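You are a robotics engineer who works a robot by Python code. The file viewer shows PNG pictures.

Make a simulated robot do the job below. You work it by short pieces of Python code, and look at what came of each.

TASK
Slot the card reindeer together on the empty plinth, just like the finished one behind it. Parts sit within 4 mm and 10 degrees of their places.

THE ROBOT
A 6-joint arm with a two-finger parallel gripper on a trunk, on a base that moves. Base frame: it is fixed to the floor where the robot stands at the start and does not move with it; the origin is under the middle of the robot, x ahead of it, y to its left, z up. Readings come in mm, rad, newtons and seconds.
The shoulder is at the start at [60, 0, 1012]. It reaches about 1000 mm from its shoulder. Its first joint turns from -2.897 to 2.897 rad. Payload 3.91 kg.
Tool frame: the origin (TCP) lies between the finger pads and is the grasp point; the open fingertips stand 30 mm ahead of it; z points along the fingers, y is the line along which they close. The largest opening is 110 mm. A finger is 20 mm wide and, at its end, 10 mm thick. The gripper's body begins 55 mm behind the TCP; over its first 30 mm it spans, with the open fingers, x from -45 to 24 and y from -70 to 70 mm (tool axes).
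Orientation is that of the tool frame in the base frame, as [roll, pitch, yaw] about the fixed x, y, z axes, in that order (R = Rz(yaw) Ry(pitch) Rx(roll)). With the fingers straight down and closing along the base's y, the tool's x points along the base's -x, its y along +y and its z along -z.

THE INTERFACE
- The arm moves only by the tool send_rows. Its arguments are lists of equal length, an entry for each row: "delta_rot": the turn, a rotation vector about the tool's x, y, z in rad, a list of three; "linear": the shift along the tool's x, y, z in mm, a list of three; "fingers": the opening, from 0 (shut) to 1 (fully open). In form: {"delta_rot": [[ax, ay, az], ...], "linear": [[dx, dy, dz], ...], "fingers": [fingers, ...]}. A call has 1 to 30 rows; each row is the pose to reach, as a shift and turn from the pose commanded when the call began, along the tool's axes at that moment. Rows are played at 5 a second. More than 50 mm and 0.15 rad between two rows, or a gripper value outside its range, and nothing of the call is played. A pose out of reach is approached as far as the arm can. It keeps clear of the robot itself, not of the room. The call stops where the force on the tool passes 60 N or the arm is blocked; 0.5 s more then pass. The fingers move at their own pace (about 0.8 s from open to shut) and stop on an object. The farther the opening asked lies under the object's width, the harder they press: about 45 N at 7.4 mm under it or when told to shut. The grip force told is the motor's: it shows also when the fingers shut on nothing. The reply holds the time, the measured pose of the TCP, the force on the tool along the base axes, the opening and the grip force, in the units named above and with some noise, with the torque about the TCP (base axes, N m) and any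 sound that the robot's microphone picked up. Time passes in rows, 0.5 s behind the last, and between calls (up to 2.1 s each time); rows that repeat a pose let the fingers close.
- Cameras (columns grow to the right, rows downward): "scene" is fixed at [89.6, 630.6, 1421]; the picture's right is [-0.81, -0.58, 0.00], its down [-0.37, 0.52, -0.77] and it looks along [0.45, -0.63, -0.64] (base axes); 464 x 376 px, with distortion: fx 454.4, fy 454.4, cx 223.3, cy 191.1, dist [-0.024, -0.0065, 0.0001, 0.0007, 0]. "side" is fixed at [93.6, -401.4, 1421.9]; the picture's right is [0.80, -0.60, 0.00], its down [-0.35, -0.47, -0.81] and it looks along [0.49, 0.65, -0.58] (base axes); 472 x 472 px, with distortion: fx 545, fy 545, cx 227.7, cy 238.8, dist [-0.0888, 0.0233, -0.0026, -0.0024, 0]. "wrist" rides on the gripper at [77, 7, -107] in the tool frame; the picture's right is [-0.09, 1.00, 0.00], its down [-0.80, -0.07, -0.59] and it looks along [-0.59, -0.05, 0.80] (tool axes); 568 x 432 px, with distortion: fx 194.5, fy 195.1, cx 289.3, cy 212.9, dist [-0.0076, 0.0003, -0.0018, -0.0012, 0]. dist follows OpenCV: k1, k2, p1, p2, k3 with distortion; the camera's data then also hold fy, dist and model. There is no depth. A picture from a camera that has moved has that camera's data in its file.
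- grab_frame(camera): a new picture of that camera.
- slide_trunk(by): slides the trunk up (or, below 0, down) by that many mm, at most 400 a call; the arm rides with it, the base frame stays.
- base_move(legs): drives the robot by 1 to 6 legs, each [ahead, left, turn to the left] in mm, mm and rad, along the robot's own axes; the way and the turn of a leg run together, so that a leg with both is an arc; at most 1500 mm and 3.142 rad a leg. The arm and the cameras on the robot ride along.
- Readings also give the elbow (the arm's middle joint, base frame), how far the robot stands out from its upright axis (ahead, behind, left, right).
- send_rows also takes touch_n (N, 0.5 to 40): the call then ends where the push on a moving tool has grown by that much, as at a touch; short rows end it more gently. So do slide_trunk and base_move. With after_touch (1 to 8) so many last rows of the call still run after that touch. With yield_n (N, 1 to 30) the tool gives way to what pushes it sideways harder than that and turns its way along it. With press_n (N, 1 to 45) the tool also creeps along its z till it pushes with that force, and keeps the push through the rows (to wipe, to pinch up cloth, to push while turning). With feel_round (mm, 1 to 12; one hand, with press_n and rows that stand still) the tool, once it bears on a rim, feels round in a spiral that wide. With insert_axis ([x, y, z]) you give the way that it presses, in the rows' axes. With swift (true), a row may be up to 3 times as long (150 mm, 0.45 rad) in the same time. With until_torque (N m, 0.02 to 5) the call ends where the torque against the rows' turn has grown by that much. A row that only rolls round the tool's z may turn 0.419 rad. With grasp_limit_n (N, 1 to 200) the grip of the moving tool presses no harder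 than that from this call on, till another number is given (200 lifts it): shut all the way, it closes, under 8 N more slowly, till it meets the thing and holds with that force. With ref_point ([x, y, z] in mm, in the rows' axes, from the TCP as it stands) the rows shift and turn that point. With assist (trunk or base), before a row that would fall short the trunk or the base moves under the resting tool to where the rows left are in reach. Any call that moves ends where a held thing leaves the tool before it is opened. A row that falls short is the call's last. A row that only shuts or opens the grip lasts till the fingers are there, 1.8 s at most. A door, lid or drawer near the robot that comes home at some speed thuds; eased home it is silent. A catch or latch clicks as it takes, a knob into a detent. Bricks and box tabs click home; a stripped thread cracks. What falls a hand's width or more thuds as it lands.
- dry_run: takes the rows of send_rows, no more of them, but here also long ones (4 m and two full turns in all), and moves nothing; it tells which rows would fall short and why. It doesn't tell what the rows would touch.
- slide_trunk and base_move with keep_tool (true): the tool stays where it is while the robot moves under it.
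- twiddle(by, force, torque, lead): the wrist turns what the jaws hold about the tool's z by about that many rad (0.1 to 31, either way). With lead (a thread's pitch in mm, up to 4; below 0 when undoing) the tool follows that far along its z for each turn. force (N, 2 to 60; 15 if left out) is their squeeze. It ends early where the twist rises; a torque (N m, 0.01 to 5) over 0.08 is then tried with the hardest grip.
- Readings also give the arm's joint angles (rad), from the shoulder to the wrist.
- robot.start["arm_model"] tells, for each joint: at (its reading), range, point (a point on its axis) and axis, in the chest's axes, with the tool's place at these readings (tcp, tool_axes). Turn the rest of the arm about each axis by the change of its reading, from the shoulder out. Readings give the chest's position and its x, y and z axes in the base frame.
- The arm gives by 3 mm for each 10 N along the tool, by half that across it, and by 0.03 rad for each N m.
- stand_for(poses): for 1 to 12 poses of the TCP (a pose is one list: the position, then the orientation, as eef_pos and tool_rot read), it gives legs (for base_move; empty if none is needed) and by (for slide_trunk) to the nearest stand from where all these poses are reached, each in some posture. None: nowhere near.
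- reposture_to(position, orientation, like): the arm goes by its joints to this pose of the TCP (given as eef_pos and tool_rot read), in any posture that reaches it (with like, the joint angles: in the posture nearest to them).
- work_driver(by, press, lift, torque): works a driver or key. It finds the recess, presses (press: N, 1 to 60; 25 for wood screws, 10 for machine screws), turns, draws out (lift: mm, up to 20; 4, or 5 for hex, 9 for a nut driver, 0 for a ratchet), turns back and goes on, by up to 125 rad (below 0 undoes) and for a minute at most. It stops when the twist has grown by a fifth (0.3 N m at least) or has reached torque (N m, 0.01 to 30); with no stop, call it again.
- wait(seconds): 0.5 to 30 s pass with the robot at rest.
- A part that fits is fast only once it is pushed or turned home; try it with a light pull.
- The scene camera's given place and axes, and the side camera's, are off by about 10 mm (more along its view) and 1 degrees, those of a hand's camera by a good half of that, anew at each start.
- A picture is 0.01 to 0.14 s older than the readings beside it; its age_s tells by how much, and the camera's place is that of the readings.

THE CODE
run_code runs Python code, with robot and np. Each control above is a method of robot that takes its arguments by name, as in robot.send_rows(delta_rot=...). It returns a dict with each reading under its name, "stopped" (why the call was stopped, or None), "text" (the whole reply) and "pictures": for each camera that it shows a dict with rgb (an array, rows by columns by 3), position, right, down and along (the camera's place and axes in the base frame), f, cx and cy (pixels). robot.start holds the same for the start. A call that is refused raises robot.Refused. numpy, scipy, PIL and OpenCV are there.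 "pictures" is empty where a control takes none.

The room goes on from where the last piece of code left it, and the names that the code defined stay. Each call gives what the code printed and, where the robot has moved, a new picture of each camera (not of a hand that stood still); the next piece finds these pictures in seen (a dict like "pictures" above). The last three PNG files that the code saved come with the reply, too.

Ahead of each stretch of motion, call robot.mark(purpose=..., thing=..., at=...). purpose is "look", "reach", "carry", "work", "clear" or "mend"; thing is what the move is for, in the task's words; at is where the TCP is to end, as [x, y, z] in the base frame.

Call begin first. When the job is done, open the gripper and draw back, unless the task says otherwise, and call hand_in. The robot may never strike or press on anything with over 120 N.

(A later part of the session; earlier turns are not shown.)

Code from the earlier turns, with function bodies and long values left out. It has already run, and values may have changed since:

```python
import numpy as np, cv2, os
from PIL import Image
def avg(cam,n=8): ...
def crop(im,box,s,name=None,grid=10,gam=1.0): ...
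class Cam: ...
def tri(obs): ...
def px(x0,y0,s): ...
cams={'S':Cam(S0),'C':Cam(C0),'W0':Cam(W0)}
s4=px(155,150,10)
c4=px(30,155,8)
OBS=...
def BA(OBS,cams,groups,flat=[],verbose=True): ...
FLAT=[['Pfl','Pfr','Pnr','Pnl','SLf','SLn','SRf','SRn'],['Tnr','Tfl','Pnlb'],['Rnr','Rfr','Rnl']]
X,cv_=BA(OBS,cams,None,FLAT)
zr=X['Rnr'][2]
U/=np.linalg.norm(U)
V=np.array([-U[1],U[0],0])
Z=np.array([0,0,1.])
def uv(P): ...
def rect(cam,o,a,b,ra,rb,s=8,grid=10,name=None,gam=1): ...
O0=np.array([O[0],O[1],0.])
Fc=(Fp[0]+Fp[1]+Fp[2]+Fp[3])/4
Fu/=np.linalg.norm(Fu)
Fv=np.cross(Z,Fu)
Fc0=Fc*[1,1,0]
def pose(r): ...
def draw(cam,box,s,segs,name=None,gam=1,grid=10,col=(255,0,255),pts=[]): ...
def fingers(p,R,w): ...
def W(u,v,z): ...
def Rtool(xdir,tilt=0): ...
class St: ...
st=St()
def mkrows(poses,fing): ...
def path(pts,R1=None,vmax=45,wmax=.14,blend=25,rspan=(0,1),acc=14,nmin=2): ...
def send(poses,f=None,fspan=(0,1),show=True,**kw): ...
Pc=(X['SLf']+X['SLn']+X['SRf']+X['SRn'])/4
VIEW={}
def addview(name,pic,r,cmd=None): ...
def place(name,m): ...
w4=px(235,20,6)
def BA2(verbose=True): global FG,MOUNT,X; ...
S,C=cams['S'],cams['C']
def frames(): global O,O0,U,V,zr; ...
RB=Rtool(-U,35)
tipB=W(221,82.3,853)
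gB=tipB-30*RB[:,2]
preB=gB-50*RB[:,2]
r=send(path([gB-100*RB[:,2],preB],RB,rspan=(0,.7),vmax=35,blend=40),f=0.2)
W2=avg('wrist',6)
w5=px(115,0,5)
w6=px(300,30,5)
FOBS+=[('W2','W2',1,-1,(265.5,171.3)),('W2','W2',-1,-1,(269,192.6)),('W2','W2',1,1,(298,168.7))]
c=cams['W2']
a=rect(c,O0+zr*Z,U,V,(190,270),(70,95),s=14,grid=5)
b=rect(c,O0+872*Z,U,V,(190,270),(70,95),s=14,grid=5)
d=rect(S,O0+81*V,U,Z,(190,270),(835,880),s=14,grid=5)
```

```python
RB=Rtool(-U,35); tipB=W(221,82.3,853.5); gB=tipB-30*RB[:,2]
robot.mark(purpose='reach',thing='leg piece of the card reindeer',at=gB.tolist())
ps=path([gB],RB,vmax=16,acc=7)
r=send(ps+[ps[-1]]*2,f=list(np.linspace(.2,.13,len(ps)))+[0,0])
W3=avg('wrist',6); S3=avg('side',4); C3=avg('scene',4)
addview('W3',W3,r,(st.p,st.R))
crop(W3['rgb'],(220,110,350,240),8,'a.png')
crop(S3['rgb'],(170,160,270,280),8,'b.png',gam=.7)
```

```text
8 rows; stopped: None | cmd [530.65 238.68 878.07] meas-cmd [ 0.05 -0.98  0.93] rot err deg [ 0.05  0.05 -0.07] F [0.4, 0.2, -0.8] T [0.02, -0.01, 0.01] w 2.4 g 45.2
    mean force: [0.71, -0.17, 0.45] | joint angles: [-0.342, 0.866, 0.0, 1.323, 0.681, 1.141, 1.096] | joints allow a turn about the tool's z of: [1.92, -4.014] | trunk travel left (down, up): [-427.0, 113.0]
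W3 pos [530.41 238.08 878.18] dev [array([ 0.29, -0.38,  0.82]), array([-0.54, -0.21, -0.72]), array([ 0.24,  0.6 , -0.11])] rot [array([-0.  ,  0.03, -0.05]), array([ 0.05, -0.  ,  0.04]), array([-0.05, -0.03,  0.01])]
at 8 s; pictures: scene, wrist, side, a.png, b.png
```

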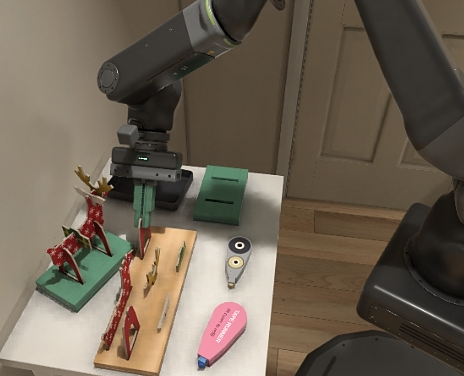

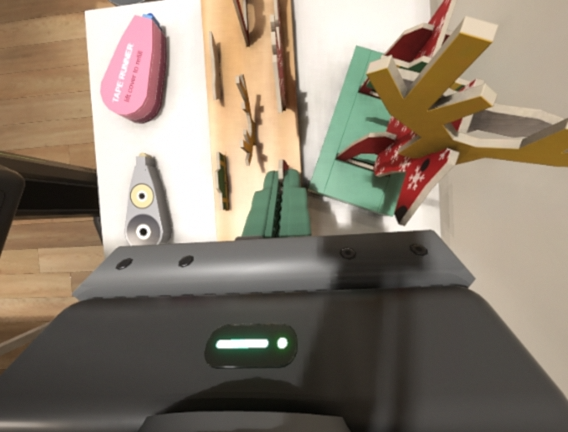

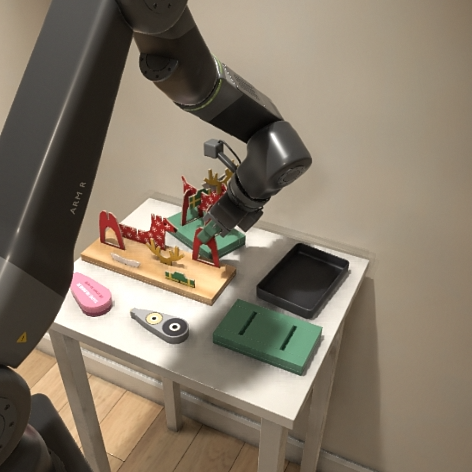

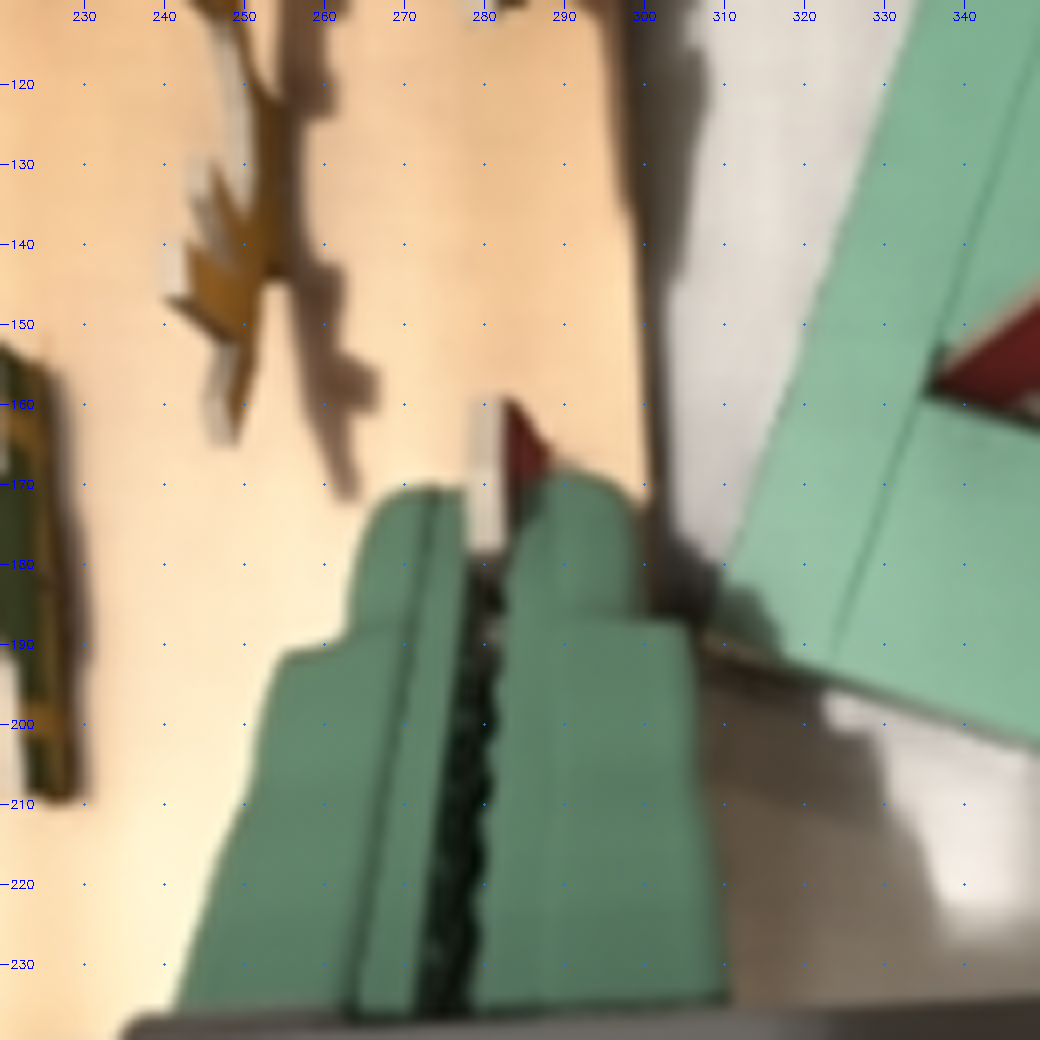

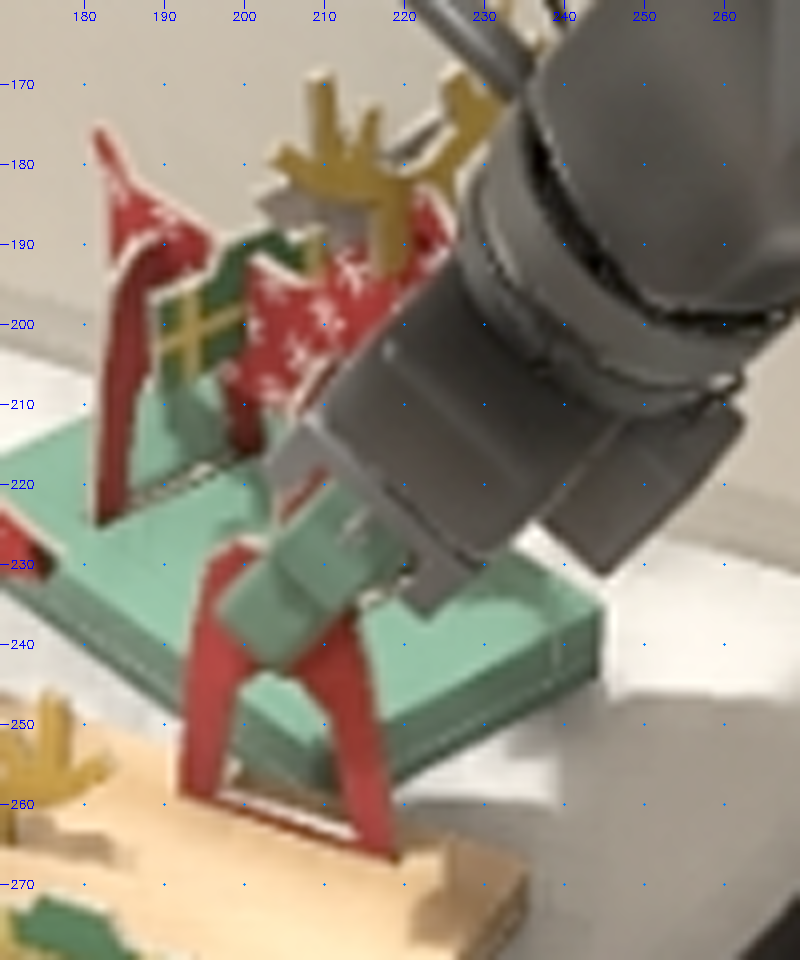

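```python
def plinth():
    global PU,PV,Pc,zp,SL,SR
    PU=(X['Pnr']-X['Pnl'])+(X['Pfr']-X['Pfl']); PU[2]=0; PU/=np.linalg.norm(PU); PV=np.cross(Z,PU)
    SL=(X['SLf']+X['SLn'])/2; SR=(X['SRf']+X['SRn'])/2; Pc=(SL+SR)/2; zp=Pc[2]
    print('plinth',np.degrees(np.arctan2(PU[1],PU[0])),Pc,(X['Pnr']+X['Pnl']+X['Pfr']+X['Pfl'])/4,(SL-Pc)@PU,(SL-Pc)@PV,(SR-Pc)@PV)
plinth()
hold=st.R.T@(W(225,82.3,zr)-st.p); print(hold)
RP=Rtool(-PV,35)
tgt=SR+[0,0,17]-RP@hold
robot.mark(purpose='carry',thing='leg piece of the card reindeer',at=(tgt-[0,0,21]).tolist())
ps=path([st.p+[0,0,42],tgt+[0,0,20],tgt],RP,rspan=(.15,.92),blend=[22,18],vmax=35,acc=10)
r=send(ps)
W4=avg('wrist',6); S4=avg('side',6); C4=avg('scene',6)
addview('W4',W4,r,(st.p,st.R))
Sn=Cam(S4,S.c); Cn=Cam(C4,C.c)
LEG=np.array([(-28.5,-8),(-28.5,0),(-23,45),(-17.5,70),(-10,77.2),(-2.5,77.2),(-2,61),(2,61),(2.5,77.2),(10,77.2),(17.5,70),(23,45),(28.5,0),(28.5,-8),(-28.5,-8)])
b0=st.p+st.R@hold
def outline(sh,b0,a,n,t=1.5): return [[b0+q[0]*a+q[1]*Z+s*t*n for q in sh] for s in (-1,1)]
ol=outline(LEG,b0,PV,PU)
draw(Sn,(230,255,330,370),9,ol,'a.png',gam=.8); draw(Cn,(185,115,265,210),10,ol,'b.png',gam=.8)
draw(cams['W4'],(170,110,360,245),6,[],'c.png',pts=[X[k] for k in X if k[0] in 'PS'])
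```

```text
plinth -63.91769796747062 [501.38  46.89 801.44] [501.48  46.73 801.44] -35.08910171373489 0.14361052532205817 -0.14361052532205662
[-36.94  -0.    75.79]
16 rows; stopped: None | cmd [528.54  21.12 901.72] meas-cmd [0.66 0.08 2.08] rot err deg [-0.11 -0.05 -0.07] F [-0.2, -0.5, -1.1] T [-0.01, 0.02, -0.01] w 2.4 g 45.0
    joint angles: [-0.237, 0.904, 0.0, 1.295, -0.124, 1.543, -0.173] | joints allow a turn about the tool's z of: [3.142, -2.793] | trunk travel left (down, up): [-427.0, 113.0]
W4 pos [528.68  20.64 902.97] dev [array([0.52, 0.56, 0.83]), array([-0.38, -1.03,  0.42]), array([-0.14,  0.48, -1.25])] rot [array([-0.04, -0.03,  0.  ]), array([-0.04,  0.01, -0.08]), array([0.07, 0.02, 0.07])]
at 12 s; pictures: scene, wrist, side, a.png, b.png, c.png
```

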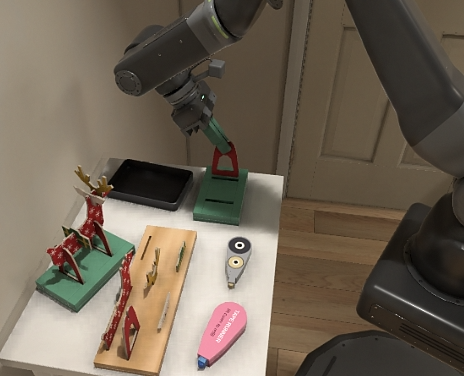

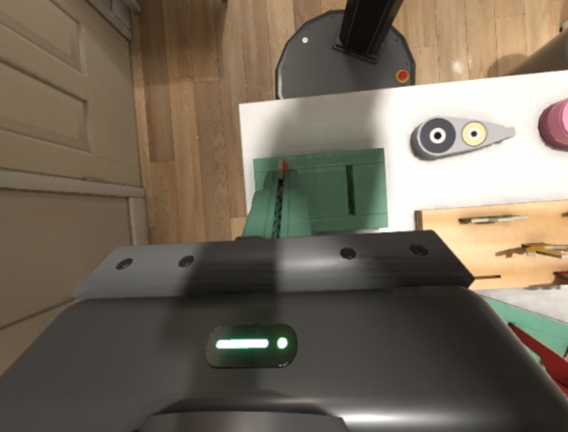

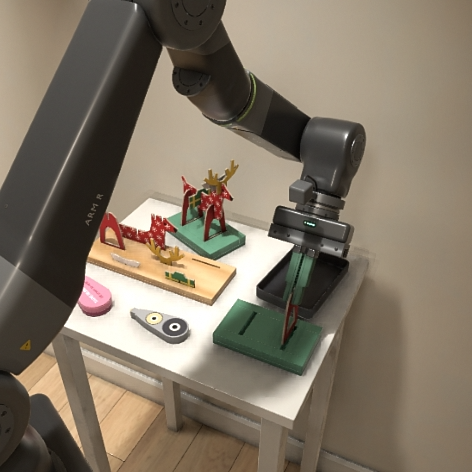

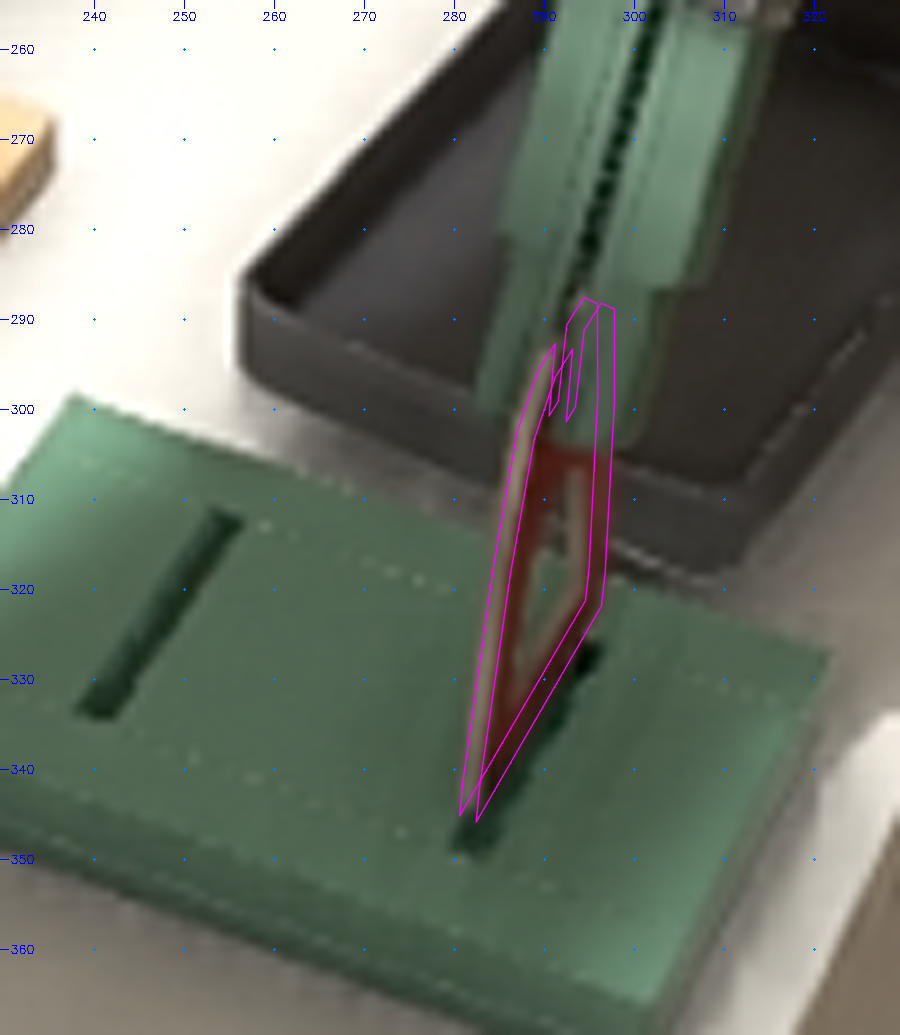

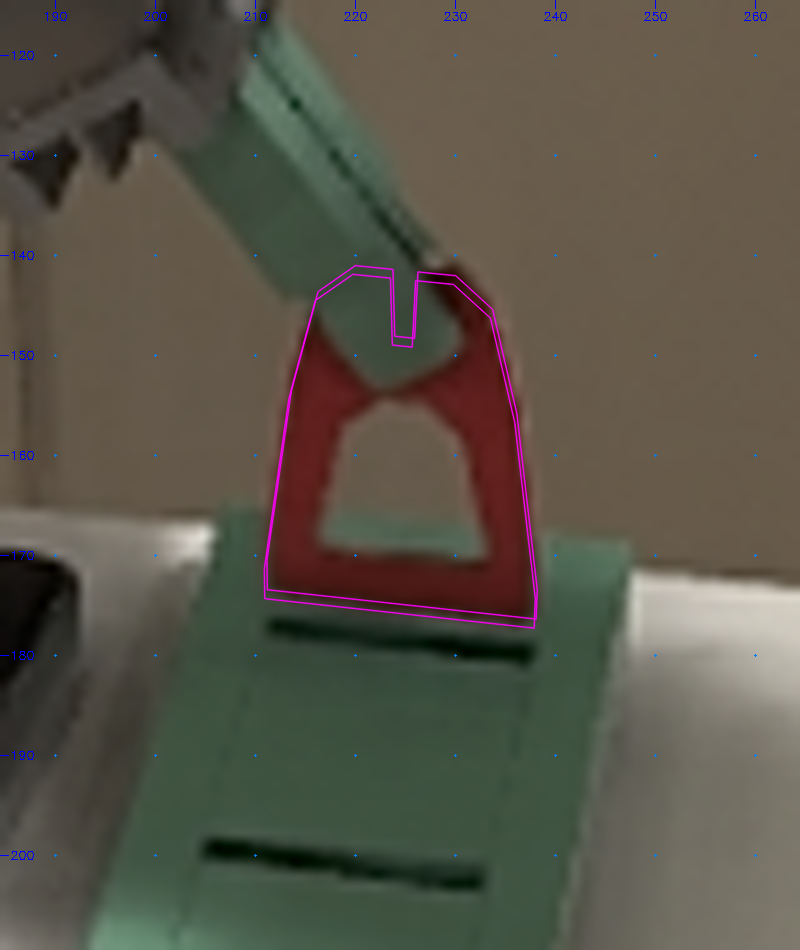

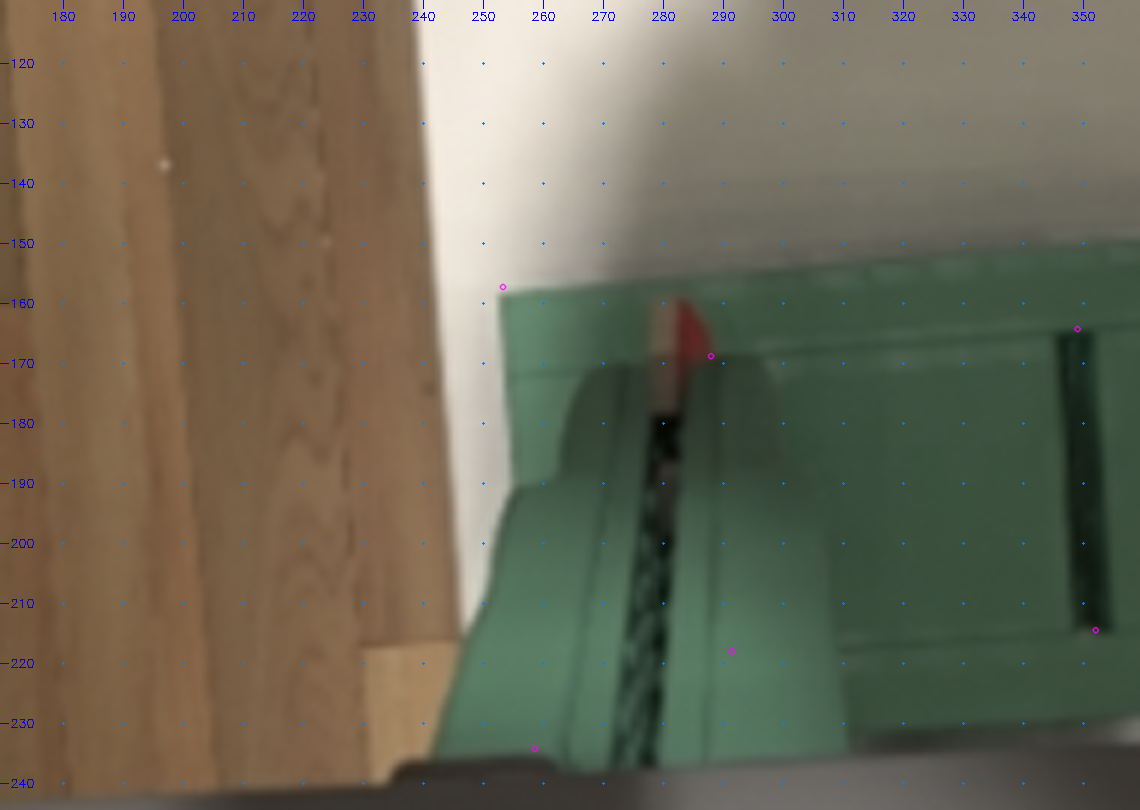

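```python
draw(cams['W4'],(335,135,435,240),10,[],'a.png',pts=[X[k] for k in X if k[0] in 'PSR'],gam=.8)
draw(cams['W4'],(400,105,568,245),7,[],'b.png',pts=[X[k] for k in X],gam=1)
a=rect(Cn,b0*[1,1,0]-1.5*PU,PV,Z,(-40,40),(795,870),s=12,grid=5,gam=.7)
Image.fromarray(a).save('c.png')
```

```text
at 12 s; pictures: a.png, b.png, c.png
```

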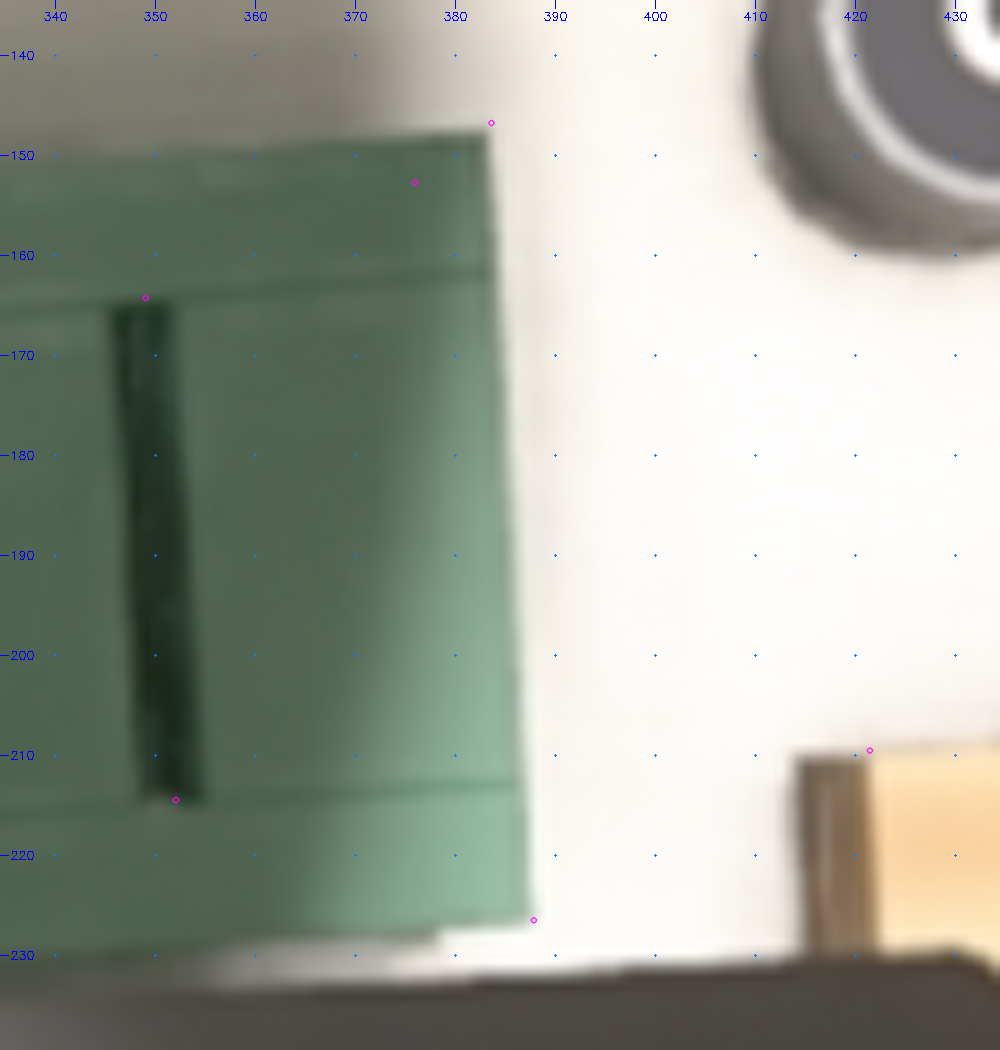

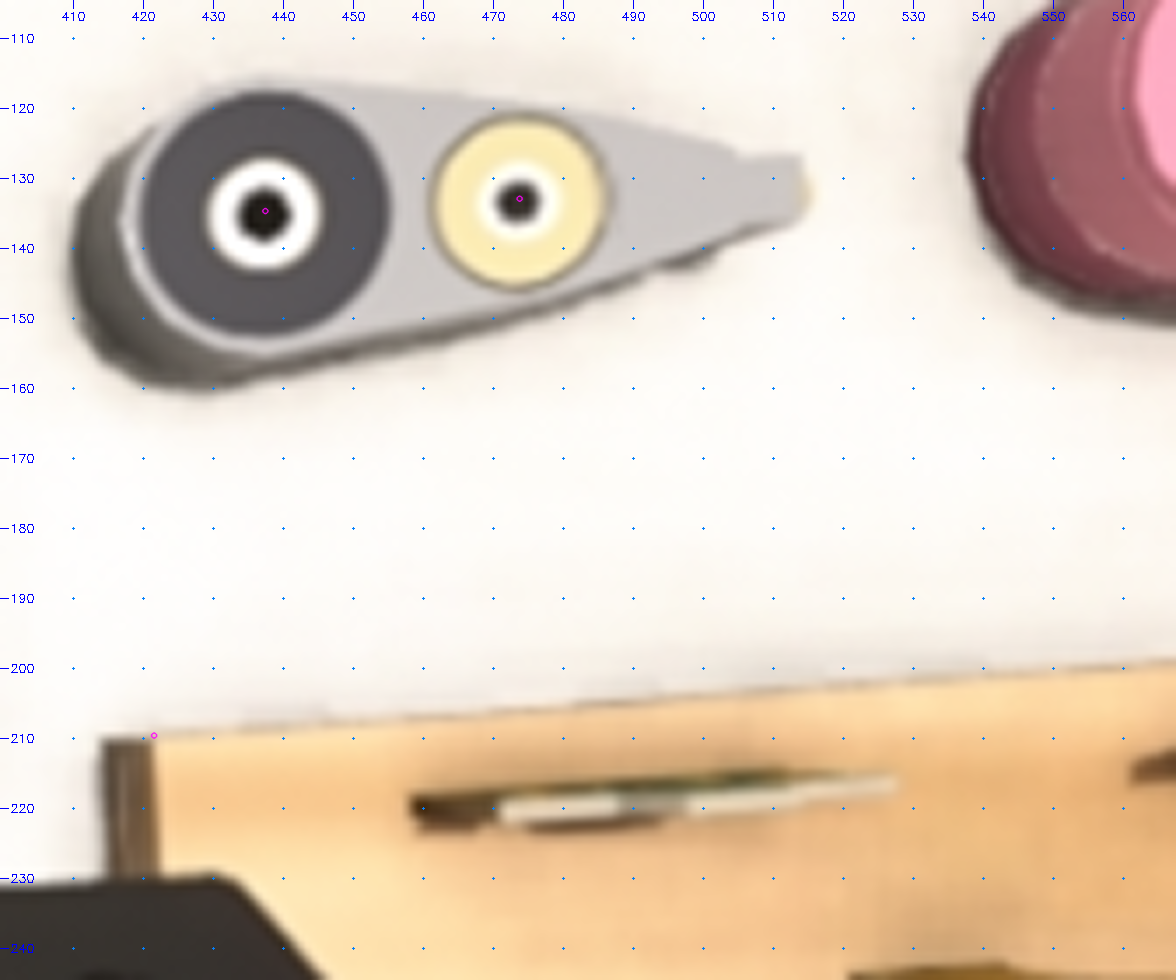

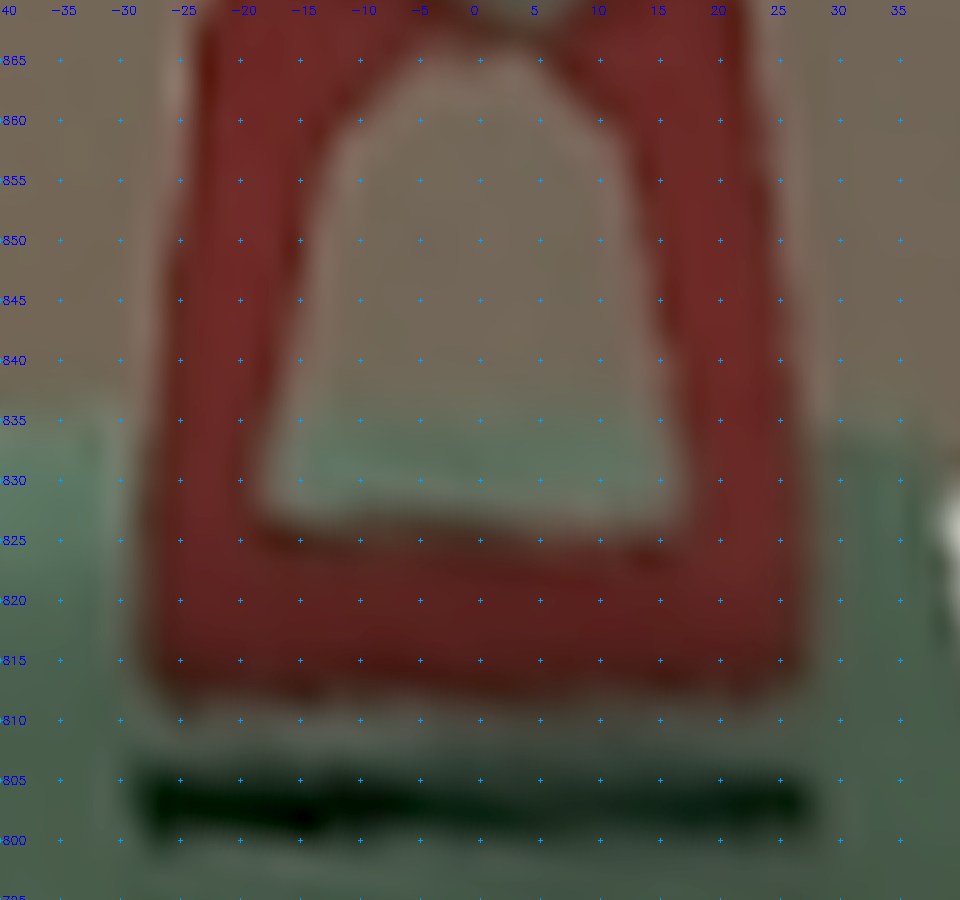

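```python
w7=px(335,135,10); w8=px(400,105,7); w9=px(170,110,6)
for k,q in {'Pnl':w7(487,131),'Pfl':w7(531,924),'SLn':w7(141,304),'SLf':w7(174,802),'Rnr':w7(869,754),'hub':w8(264,214),'hub2':w8(518,201),'Pnr':w9(499,294)}.items(): OBS[k]['W4']=q
BA2(False); frames(); plinth()
v=VIEW['W4']; print('leg rel slot',(v['p']+v['R']@hold-SR)@PU,(v['p']+v['R']@hold-SR)@PV, 'cmd',(st.p+st.R@hold-SR)@PU,(st.p+st.R@hold-SR)@PV)
robot.mark(purpose='carry',thing='leg piece into the plinth slot',at=(st.p-[0,0,22]).tolist())
ps=[(st.p-[0,0,d],st.R) for d in [4,8,11,14,17,19.5,22,24,26,28]]
r=send(ps,touch_n=7)
print(r['text'])
```

```text
S [-5.27  1.31 -0.49] [-0.5   0.1  -0.03] sd [2.08 1.99 2.  ]
C [-0.31 -6.81 15.59] [-1.78  0.4  -0.23] sd [3.07 3.12 2.52]
W [-7.75  4.84  2.63] [-0.19 -0.35 -0.49] sd [0.54 0.36 0.92]
finger [ 2.28  0.01 -0.73] cost 38.03282077783539 255
W0 [ 0.18 -0.07  0.05] [-0.07  0.05 -0.05]
W1 [ 0.11 -0.01  0.44] [ 0.07 -0.07  0.04]
W2 [ 0.08  0.   -0.48] [-0.12 -0.    0.05]
W3 [0. 0. 0.] [ 0. -0.  0.]
W4 [-0.46  0.12 -0.03] [-0.02  0.01 -0.04]
[ 0.45 -0.89  0.  ] -63.412695248916464 [350.48 415.   794.54]
plinth -63.85688692434081 [501.51  46.96 801.08] [501.75  46.8  801.08] -35.09440356250877 0.13528435017124138 -0.13528435017124452
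leg rel slot 0.27651253971194617 -0.6941337269877957 cmd -0.002454370759319274 -0.1941564767124548
10 rows; stopped: stopped in row 10: the force on the tool changed by as much as was asked; the commanded pose now lies on the row's line, as far along as the tool got | cmd [529.6  21.3 879. ] meas-cmd [0. 0. 0.] rot err deg [-0.23  0.09  0.02] F [0.1, 0.5, 3.3] T [-0.03, 0.06, 0.01] w 2.4 g 45.2
    joint angles: [-0.237, 0.944, 0.0, 1.299, -0.124, 1.503, -0.168] | joints allow a turn about the tool's z of: [3.142, -2.793] | trunk travel left (down, up): [-428.0, 112.0] | stopped in row 10: the force on the tool changed by as much as was asked; the commanded pose now lies on the row's line, as far along as the tool got
time: 14.0
eef_pos: [529.6, 21.3, 879.0]
tool_rot: [-3.138, -0.614, -2.688]
contact_force: [0.1, 0.5, 3.3]
ft_torque: [-0.03, 0.06, 0.01]
width: 2.4
grasp_force: 45.2
joint angles: [-0.237, 0.944, 0.0, 1.299, -0.124, 1.503, -0.168]
elbow: [370.2, 74.2, 1305.3]
joints allow a turn about the tool's z of: [3.142, -2.793]
trunk travel left (down, up): [-428.0, 112.0]
robot x, y, heading: [-1.0, 2.0, 0.002]
stands out: [695.0, 280.0, 280.0, 280.0]
chest position: [1.7, 0.4, 1012.3]
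chest axes: [[1.0, 0.0, -0.0014], [0.0, 1.0, -0.0004], [0.0014, 0.0004, 1.0]]
stopped in row 10: the force on the tool changed by as much as was asked; the commanded pose now lies on the row's line, as far along as the tool got
at 14 s; pictures: scene, wrist, side
```

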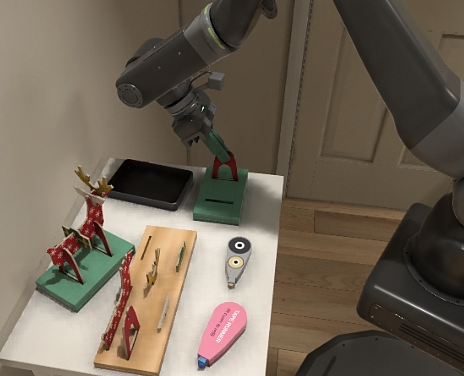

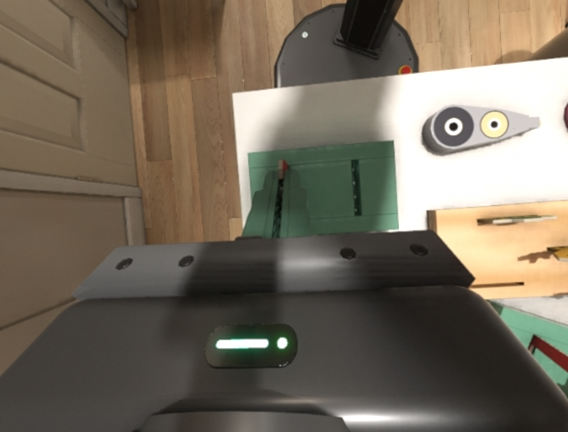

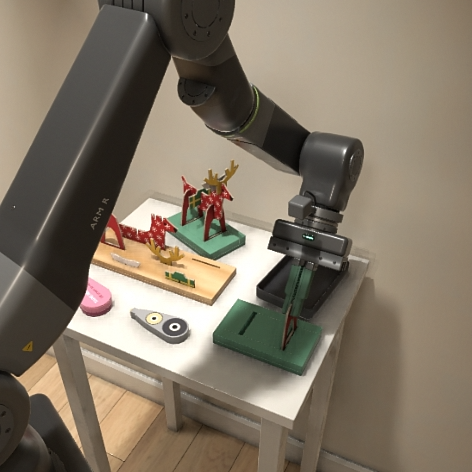

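```python
st.p=np.array([tgt[0],tgt[1],879.0])
robot.mark(purpose='work',thing='press the leg piece home',at=(st.p-[0,0,1]).tolist())
ps=[(st.p-[0,0,d],st.R) for d in [1.5,3,3,3]]
r=send(ps)
W5=avg('wrist',4); S5=avg('side',6); C5=avg('scene',6)
addview('W5',W5,r)
Sn=Cam(S5,S.c); Cn=Cam(C5,C.c)
a=rect(Cn,SR*[1,1,0]-1.5*PU,PV,Z,(-40,40),(790,880),s=7,grid=5,gam=.7)
def finished():
    global Fc,Fu,Fv,Fc0
    Fp=[C.plane(c4(45,1015),zp),X['Fnl'],C.plane(c4(833,727),zp),X['Ffr']]
    Fc=(X['Fnl']+X['Ffr'])/2; d=X['Ffr']-X['Fnl']; an=np.arctan2(d[1],d[0])-np.arctan2(90,150)
    Fu=np.array([np.cos(an),np.sin(an),0]); Fv=np.cross(Z,Fu); Fc0=Fc*[1,1,0]; print(Fc,Fu,np.linalg.norm(d))
finished()
b=rect(C,Fc0-36.5*Fu,Fv,Z,(-40,40),(790,880),s=7,grid=5,gam=.7)
Image.fromarray(np.hstack([a,b])).save('a.png')
```

```text
4 rows; stopped: None | cmd [528.54  21.12 876.  ] meas-cmd [1.06 0.28 3.  ] rot err deg [-0.23  0.09 -0.03] F [-1.1, 0.7, 7.6] T [-0.02, 0.13, 0.0] w 2.4 g 44.9
    mean force: [-0.49, 0.2, 8.21] | joint angles: [-0.237, 0.946, 0.0, 1.295, -0.124, 1.503, -0.168] | joints allow a turn about the tool's z of: [3.142, -2.793] | trunk travel left (down, up): [-428.0, 112.0]
W5 pos [529.33  20.61 879.54] dev [array([ 0.27,  0.79, -0.54]), array([-0.27, -0.79,  0.54])] rot [array([-0.06,  0.01,  0.01]), array([ 0.06, -0.01, -0.01])]
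[580.75 339.37 801.08] [ 0.07 -1.    0.  ] 174.04661568713985
at 15 s; pictures: scene, wrist, side, a.png
```

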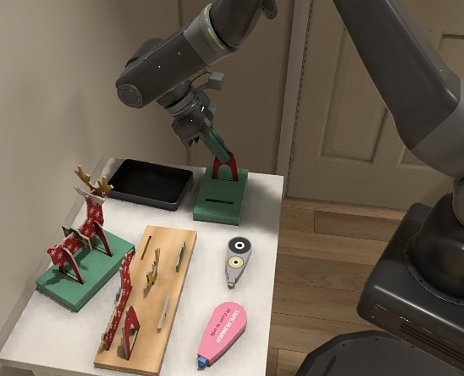

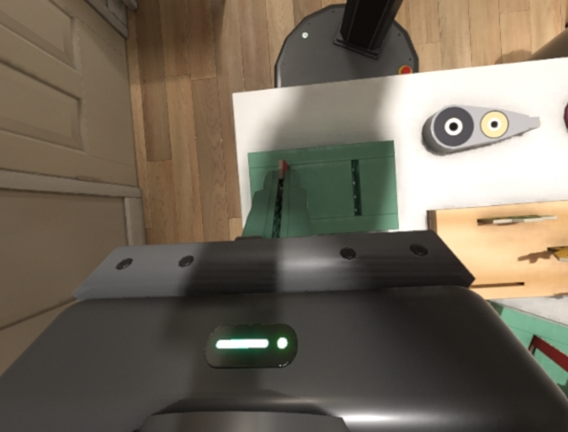

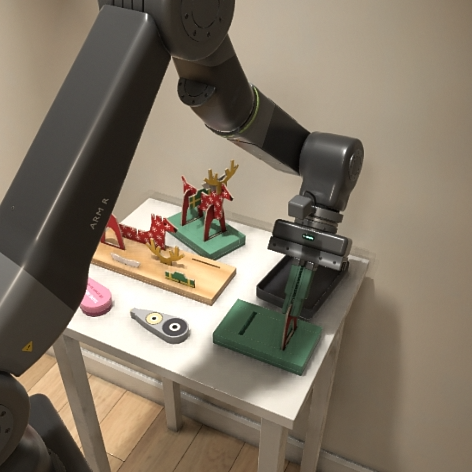

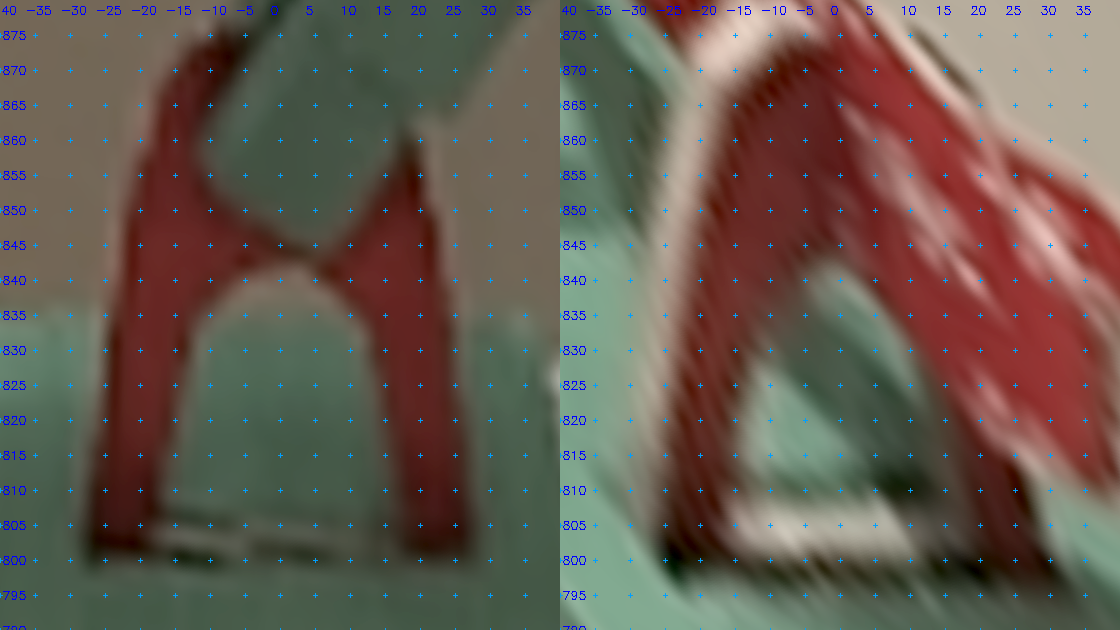

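```python
robot.mark(purpose='work',thing='check the leg piece with a light pull',at=[tgt[0],tgt[1],880.])
p1=np.array([tgt[0],tgt[1],881.0])
r=send([(p1-[0,0,2],st.R)]+[(p1,st.R)]*4)
W6=avg('wrist',4); addview('W6',W6,r)
```

```text
5 rows; stopped: None | cmd [528.54  21.12 881.  ] meas-cmd [-0.34 -1.32  0.5 ] rot err deg [-0.07 -0.03 -0.21] F [0.3, 0.2, -0.4] T [0.06, -0.05, 0.0] w 2.4 g 44.6
    mean force: [0.17, 0.31, 0.04] | joint angles: [-0.237, 0.935, 0.0, 1.304, -0.124, 1.499, -0.168] | joints allow a turn about the tool's z of: [3.142, -2.793] | trunk travel left (down, up): [-428.0, 112.0]
W6 pos [527.98  19.46 881.44] dev [array([0.22, 0.34, 0.06]), array([-0.22, -0.34, -0.06])] rot [array([-0.  ,  0.06, -0.09]), array([ 0.  , -0.06,  0.09])]
at 16 s; pictures: scene, wrist, side
```

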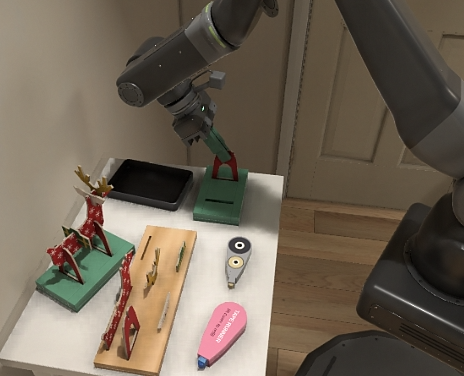

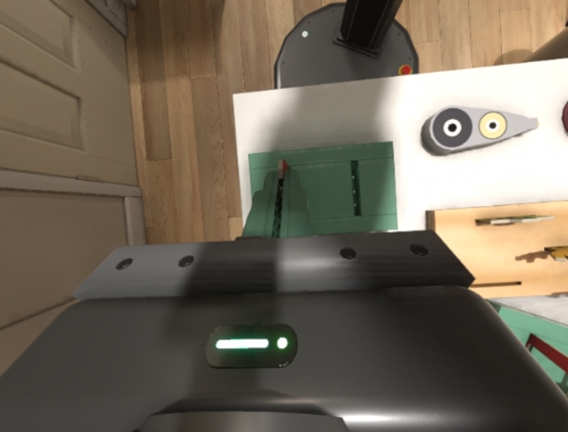

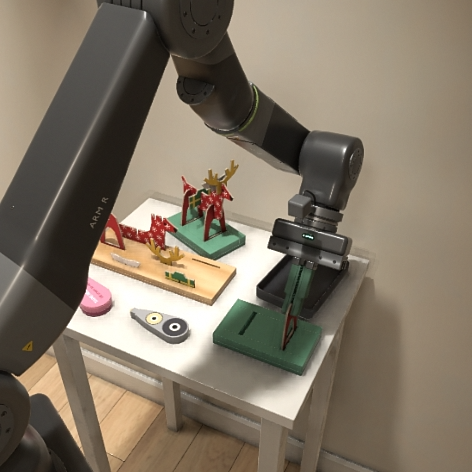

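```python
robot.mark(purpose='work',thing='press the leg piece home',at=[tgt[0],tgt[1],879.])
zz=lambda z:(np.array([tgt[0],tgt[1],z]),st.R)
r=send([zz(z) for z in [879,876.5,874,872.5,872.5,872.5]])
print(r['text'])
Wt=avg('wrist',4); addview('Wt',Wt,r); del VIEW['Wt']
a=crop(W5['rgb'],(240,130,410,240),6,None,gam=.7); b=crop(Wt['rgb'],(240,130,410,240),6,None,gam=.7)
Image.fromarray(np.vstack([a,b])).save('a.png')
```

```text
6 rows; stopped: None | cmd [528.54  21.12 872.5 ] meas-cmd [0.96 0.48 7.6 ] rot err deg [-0.21  0.16 -0.12] F [-1.9, 0.0, 20.6] T [0.0, 0.18, 0.03] w 2.4 g 45.1
    mean force: [-2.16, -0.48, 18.83] | joint angles: [-0.237, 0.949, 0.0, 1.292, -0.124, 1.506, -0.168] | joints allow a turn about the tool's z of: [3.142, -2.793] | trunk travel left (down, up): [-428.0, 112.0]
time: 17.3
eef_pos: [529.5, 21.6, 880.1]
tool_rot: [-3.139, -0.615, -2.69]
contact_force: [-1.9, 0.0, 20.6]
mean force: [-2.16, -0.48, 18.83]
ft_torque: [0.0, 0.18, 0.03]
width: 2.4
grasp_force: 45.1
joint angles: [-0.237, 0.949, 0.0, 1.292, -0.124, 1.506, -0.168]
elbow: [367.5, 75.4, 1305.7]
joints allow a turn about the tool's z of: [3.142, -2.793]
trunk travel left (down, up): [-428.0, 112.0]
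robot x, y, heading: [-1.1, 2.0, 0.002]
stands out: [695.0, 280.0, 280.0, 280.0]
chest position: [0.3, 0.1, 1012.4]
chest axes: [[1.0, 0.0, -0.0002], [0.0, 1.0, -0.0004], [0.0002, 0.0004, 1.0]]
Wt pos [529.46  21.5  880.04] dev [array([0.04, 0.1 , 0.06]), array([-0.04, -0.1 , -0.06])] rot [array([-0.05,  0.  ,  0.02]), array([ 0.05, -0.  , -0.02])]
at 17 s; pictures: scene, wrist, side, a.png
```

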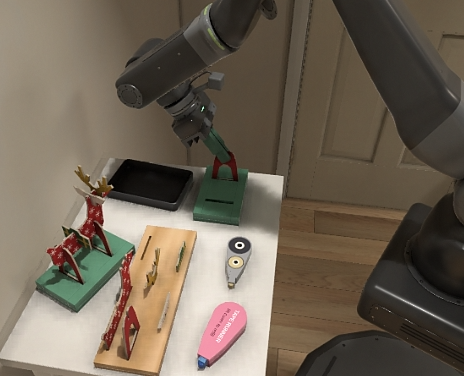

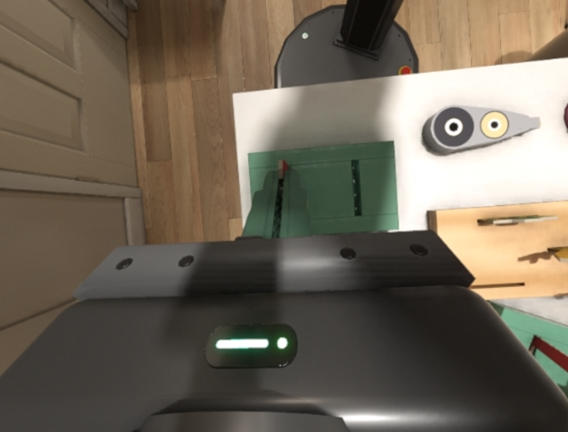

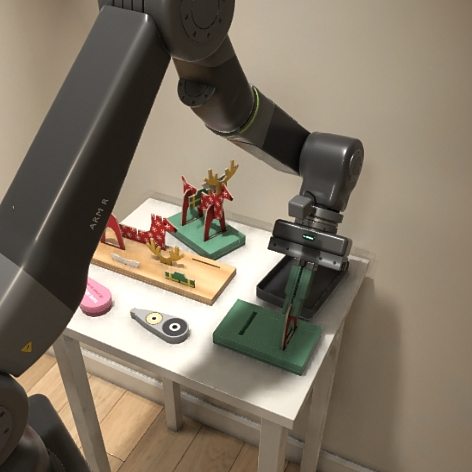

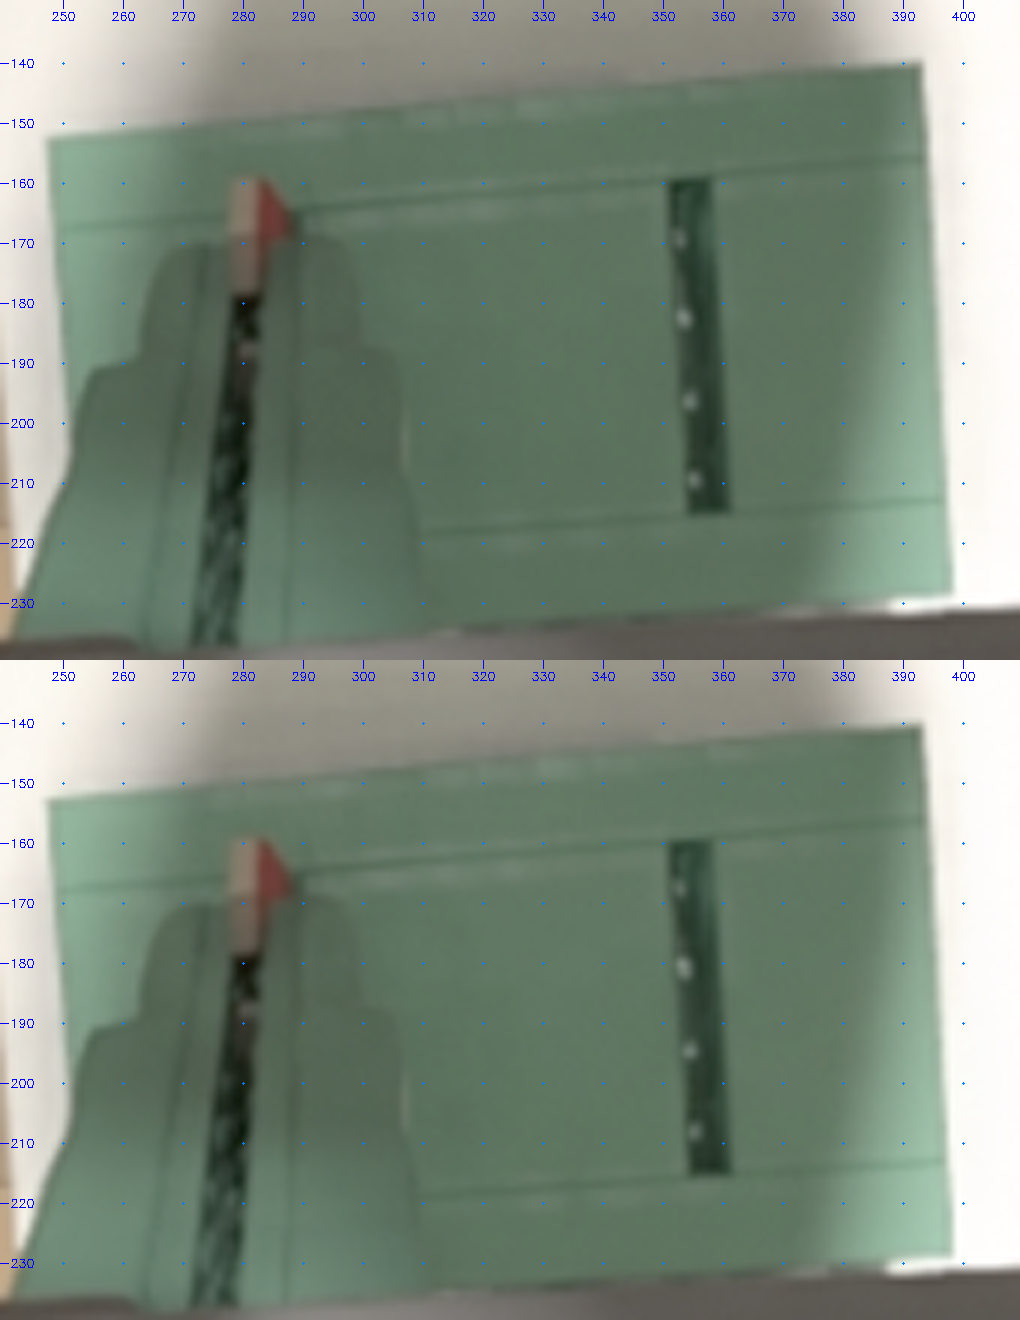

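```python
robot.mark(purpose='clear',thing='first leg piece',at=[tgt[0],tgt[1],879.])
r=send([zz(876),zz(879),zz(879),zz(879)],f=[0,0,.16,.16])
RA=Rtool(-U,0); gA=W(39.4,48.3,883.5); preA=gA+[0,0,36]
robot.mark(purpose='reach',thing='second leg piece',at=gA.tolist())
p1=st.p+[0,0,58]
r=send(path([p1,W(90,40,945),preA],RA,rspan=(.1,.9),blend=[30,60],vmax=45,acc=13),f=.2)
W7=avg('wrist',6); S7=avg('side',6); C7=avg('scene',6)
addview('W7',W7,r,(st.p,st.R))
c=cams['W7']; Sn=Cam(S7,S.c); Cn=Cam(C7,C.c)
a=rect(c,O0+zr*Z,U,V,(0,80),(35,60),s=14,grid=5); b=rect(c,O0+872*Z,U,V,(0,80),(35,60),s=14,grid=5)
d=rect(S,O0+47*V,U,Z,(0,80),(835,880),s=14,grid=5)
Image.fromarray(np.vstack([a,b,d])).save('a.png')
ol=outline(LEG,SR-[0,0,5],PV,PU)
a=draw(Sn,(265,295,315,360),12,ol,gam=.8); b=draw(Cn,(200,130,250,195),12,ol,gam=.8)
Image.fromarray(np.hstack([a,b])).save('b.png')
draw(c,(170,40,400,245),5,[],'c.png',pts=[X[k] for k in X])
```

```text
4 rows; stopped: None | cmd [528.54  21.12 879.  ] meas-cmd [0.46 0.68 1.  ] rot err deg [ 0.16 -0.17 -0.15] F [0.0, 0.3, -0.2] T [-0.03, -0.02, -0.01] w 17.3 g 0.0
    mean force: [0.07, -0.31, 0.27] | joint angles: [-0.237, 0.941, 0.0, 1.302, -0.122, 1.496, -0.169] | joints allow a turn about the tool's z of: [3.142, -2.793] | trunk travel left (down, up): [-428.0, 112.0]
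17 rows; stopped: None | cmd [411.31 401.38 919.5 ] meas-cmd [-0.61 -0.38  0.7 ] rot err deg [0.01 0.11 0.07] F [-0.5, 1.0, 0.9] T [-0.01, 0.0, -0.01] w 22.5 g 0.0
    joint angles: [-0.972, 0.742, 0.0, 1.403, 0.002, 0.997, 2.075] | joints allow a turn about the tool's z of: [0.873, -5.061] | trunk travel left (down, up): [-428.0, 112.0]
W7 pos [410.86 401.56 919.74] dev [array([-0.16, -0.56,  0.46]), array([-0.29,  0.75, -0.22]), array([ 0.45, -0.18, -0.24])] rot [array([ 0.05,  0.04, -0.02]), array([-0.09,  0.02,  0.1 ]), array([ 0.04, -0.06, -0.09])]
at 23 s; pictures: scene, wrist, side, a.png, b.png, c.png
```

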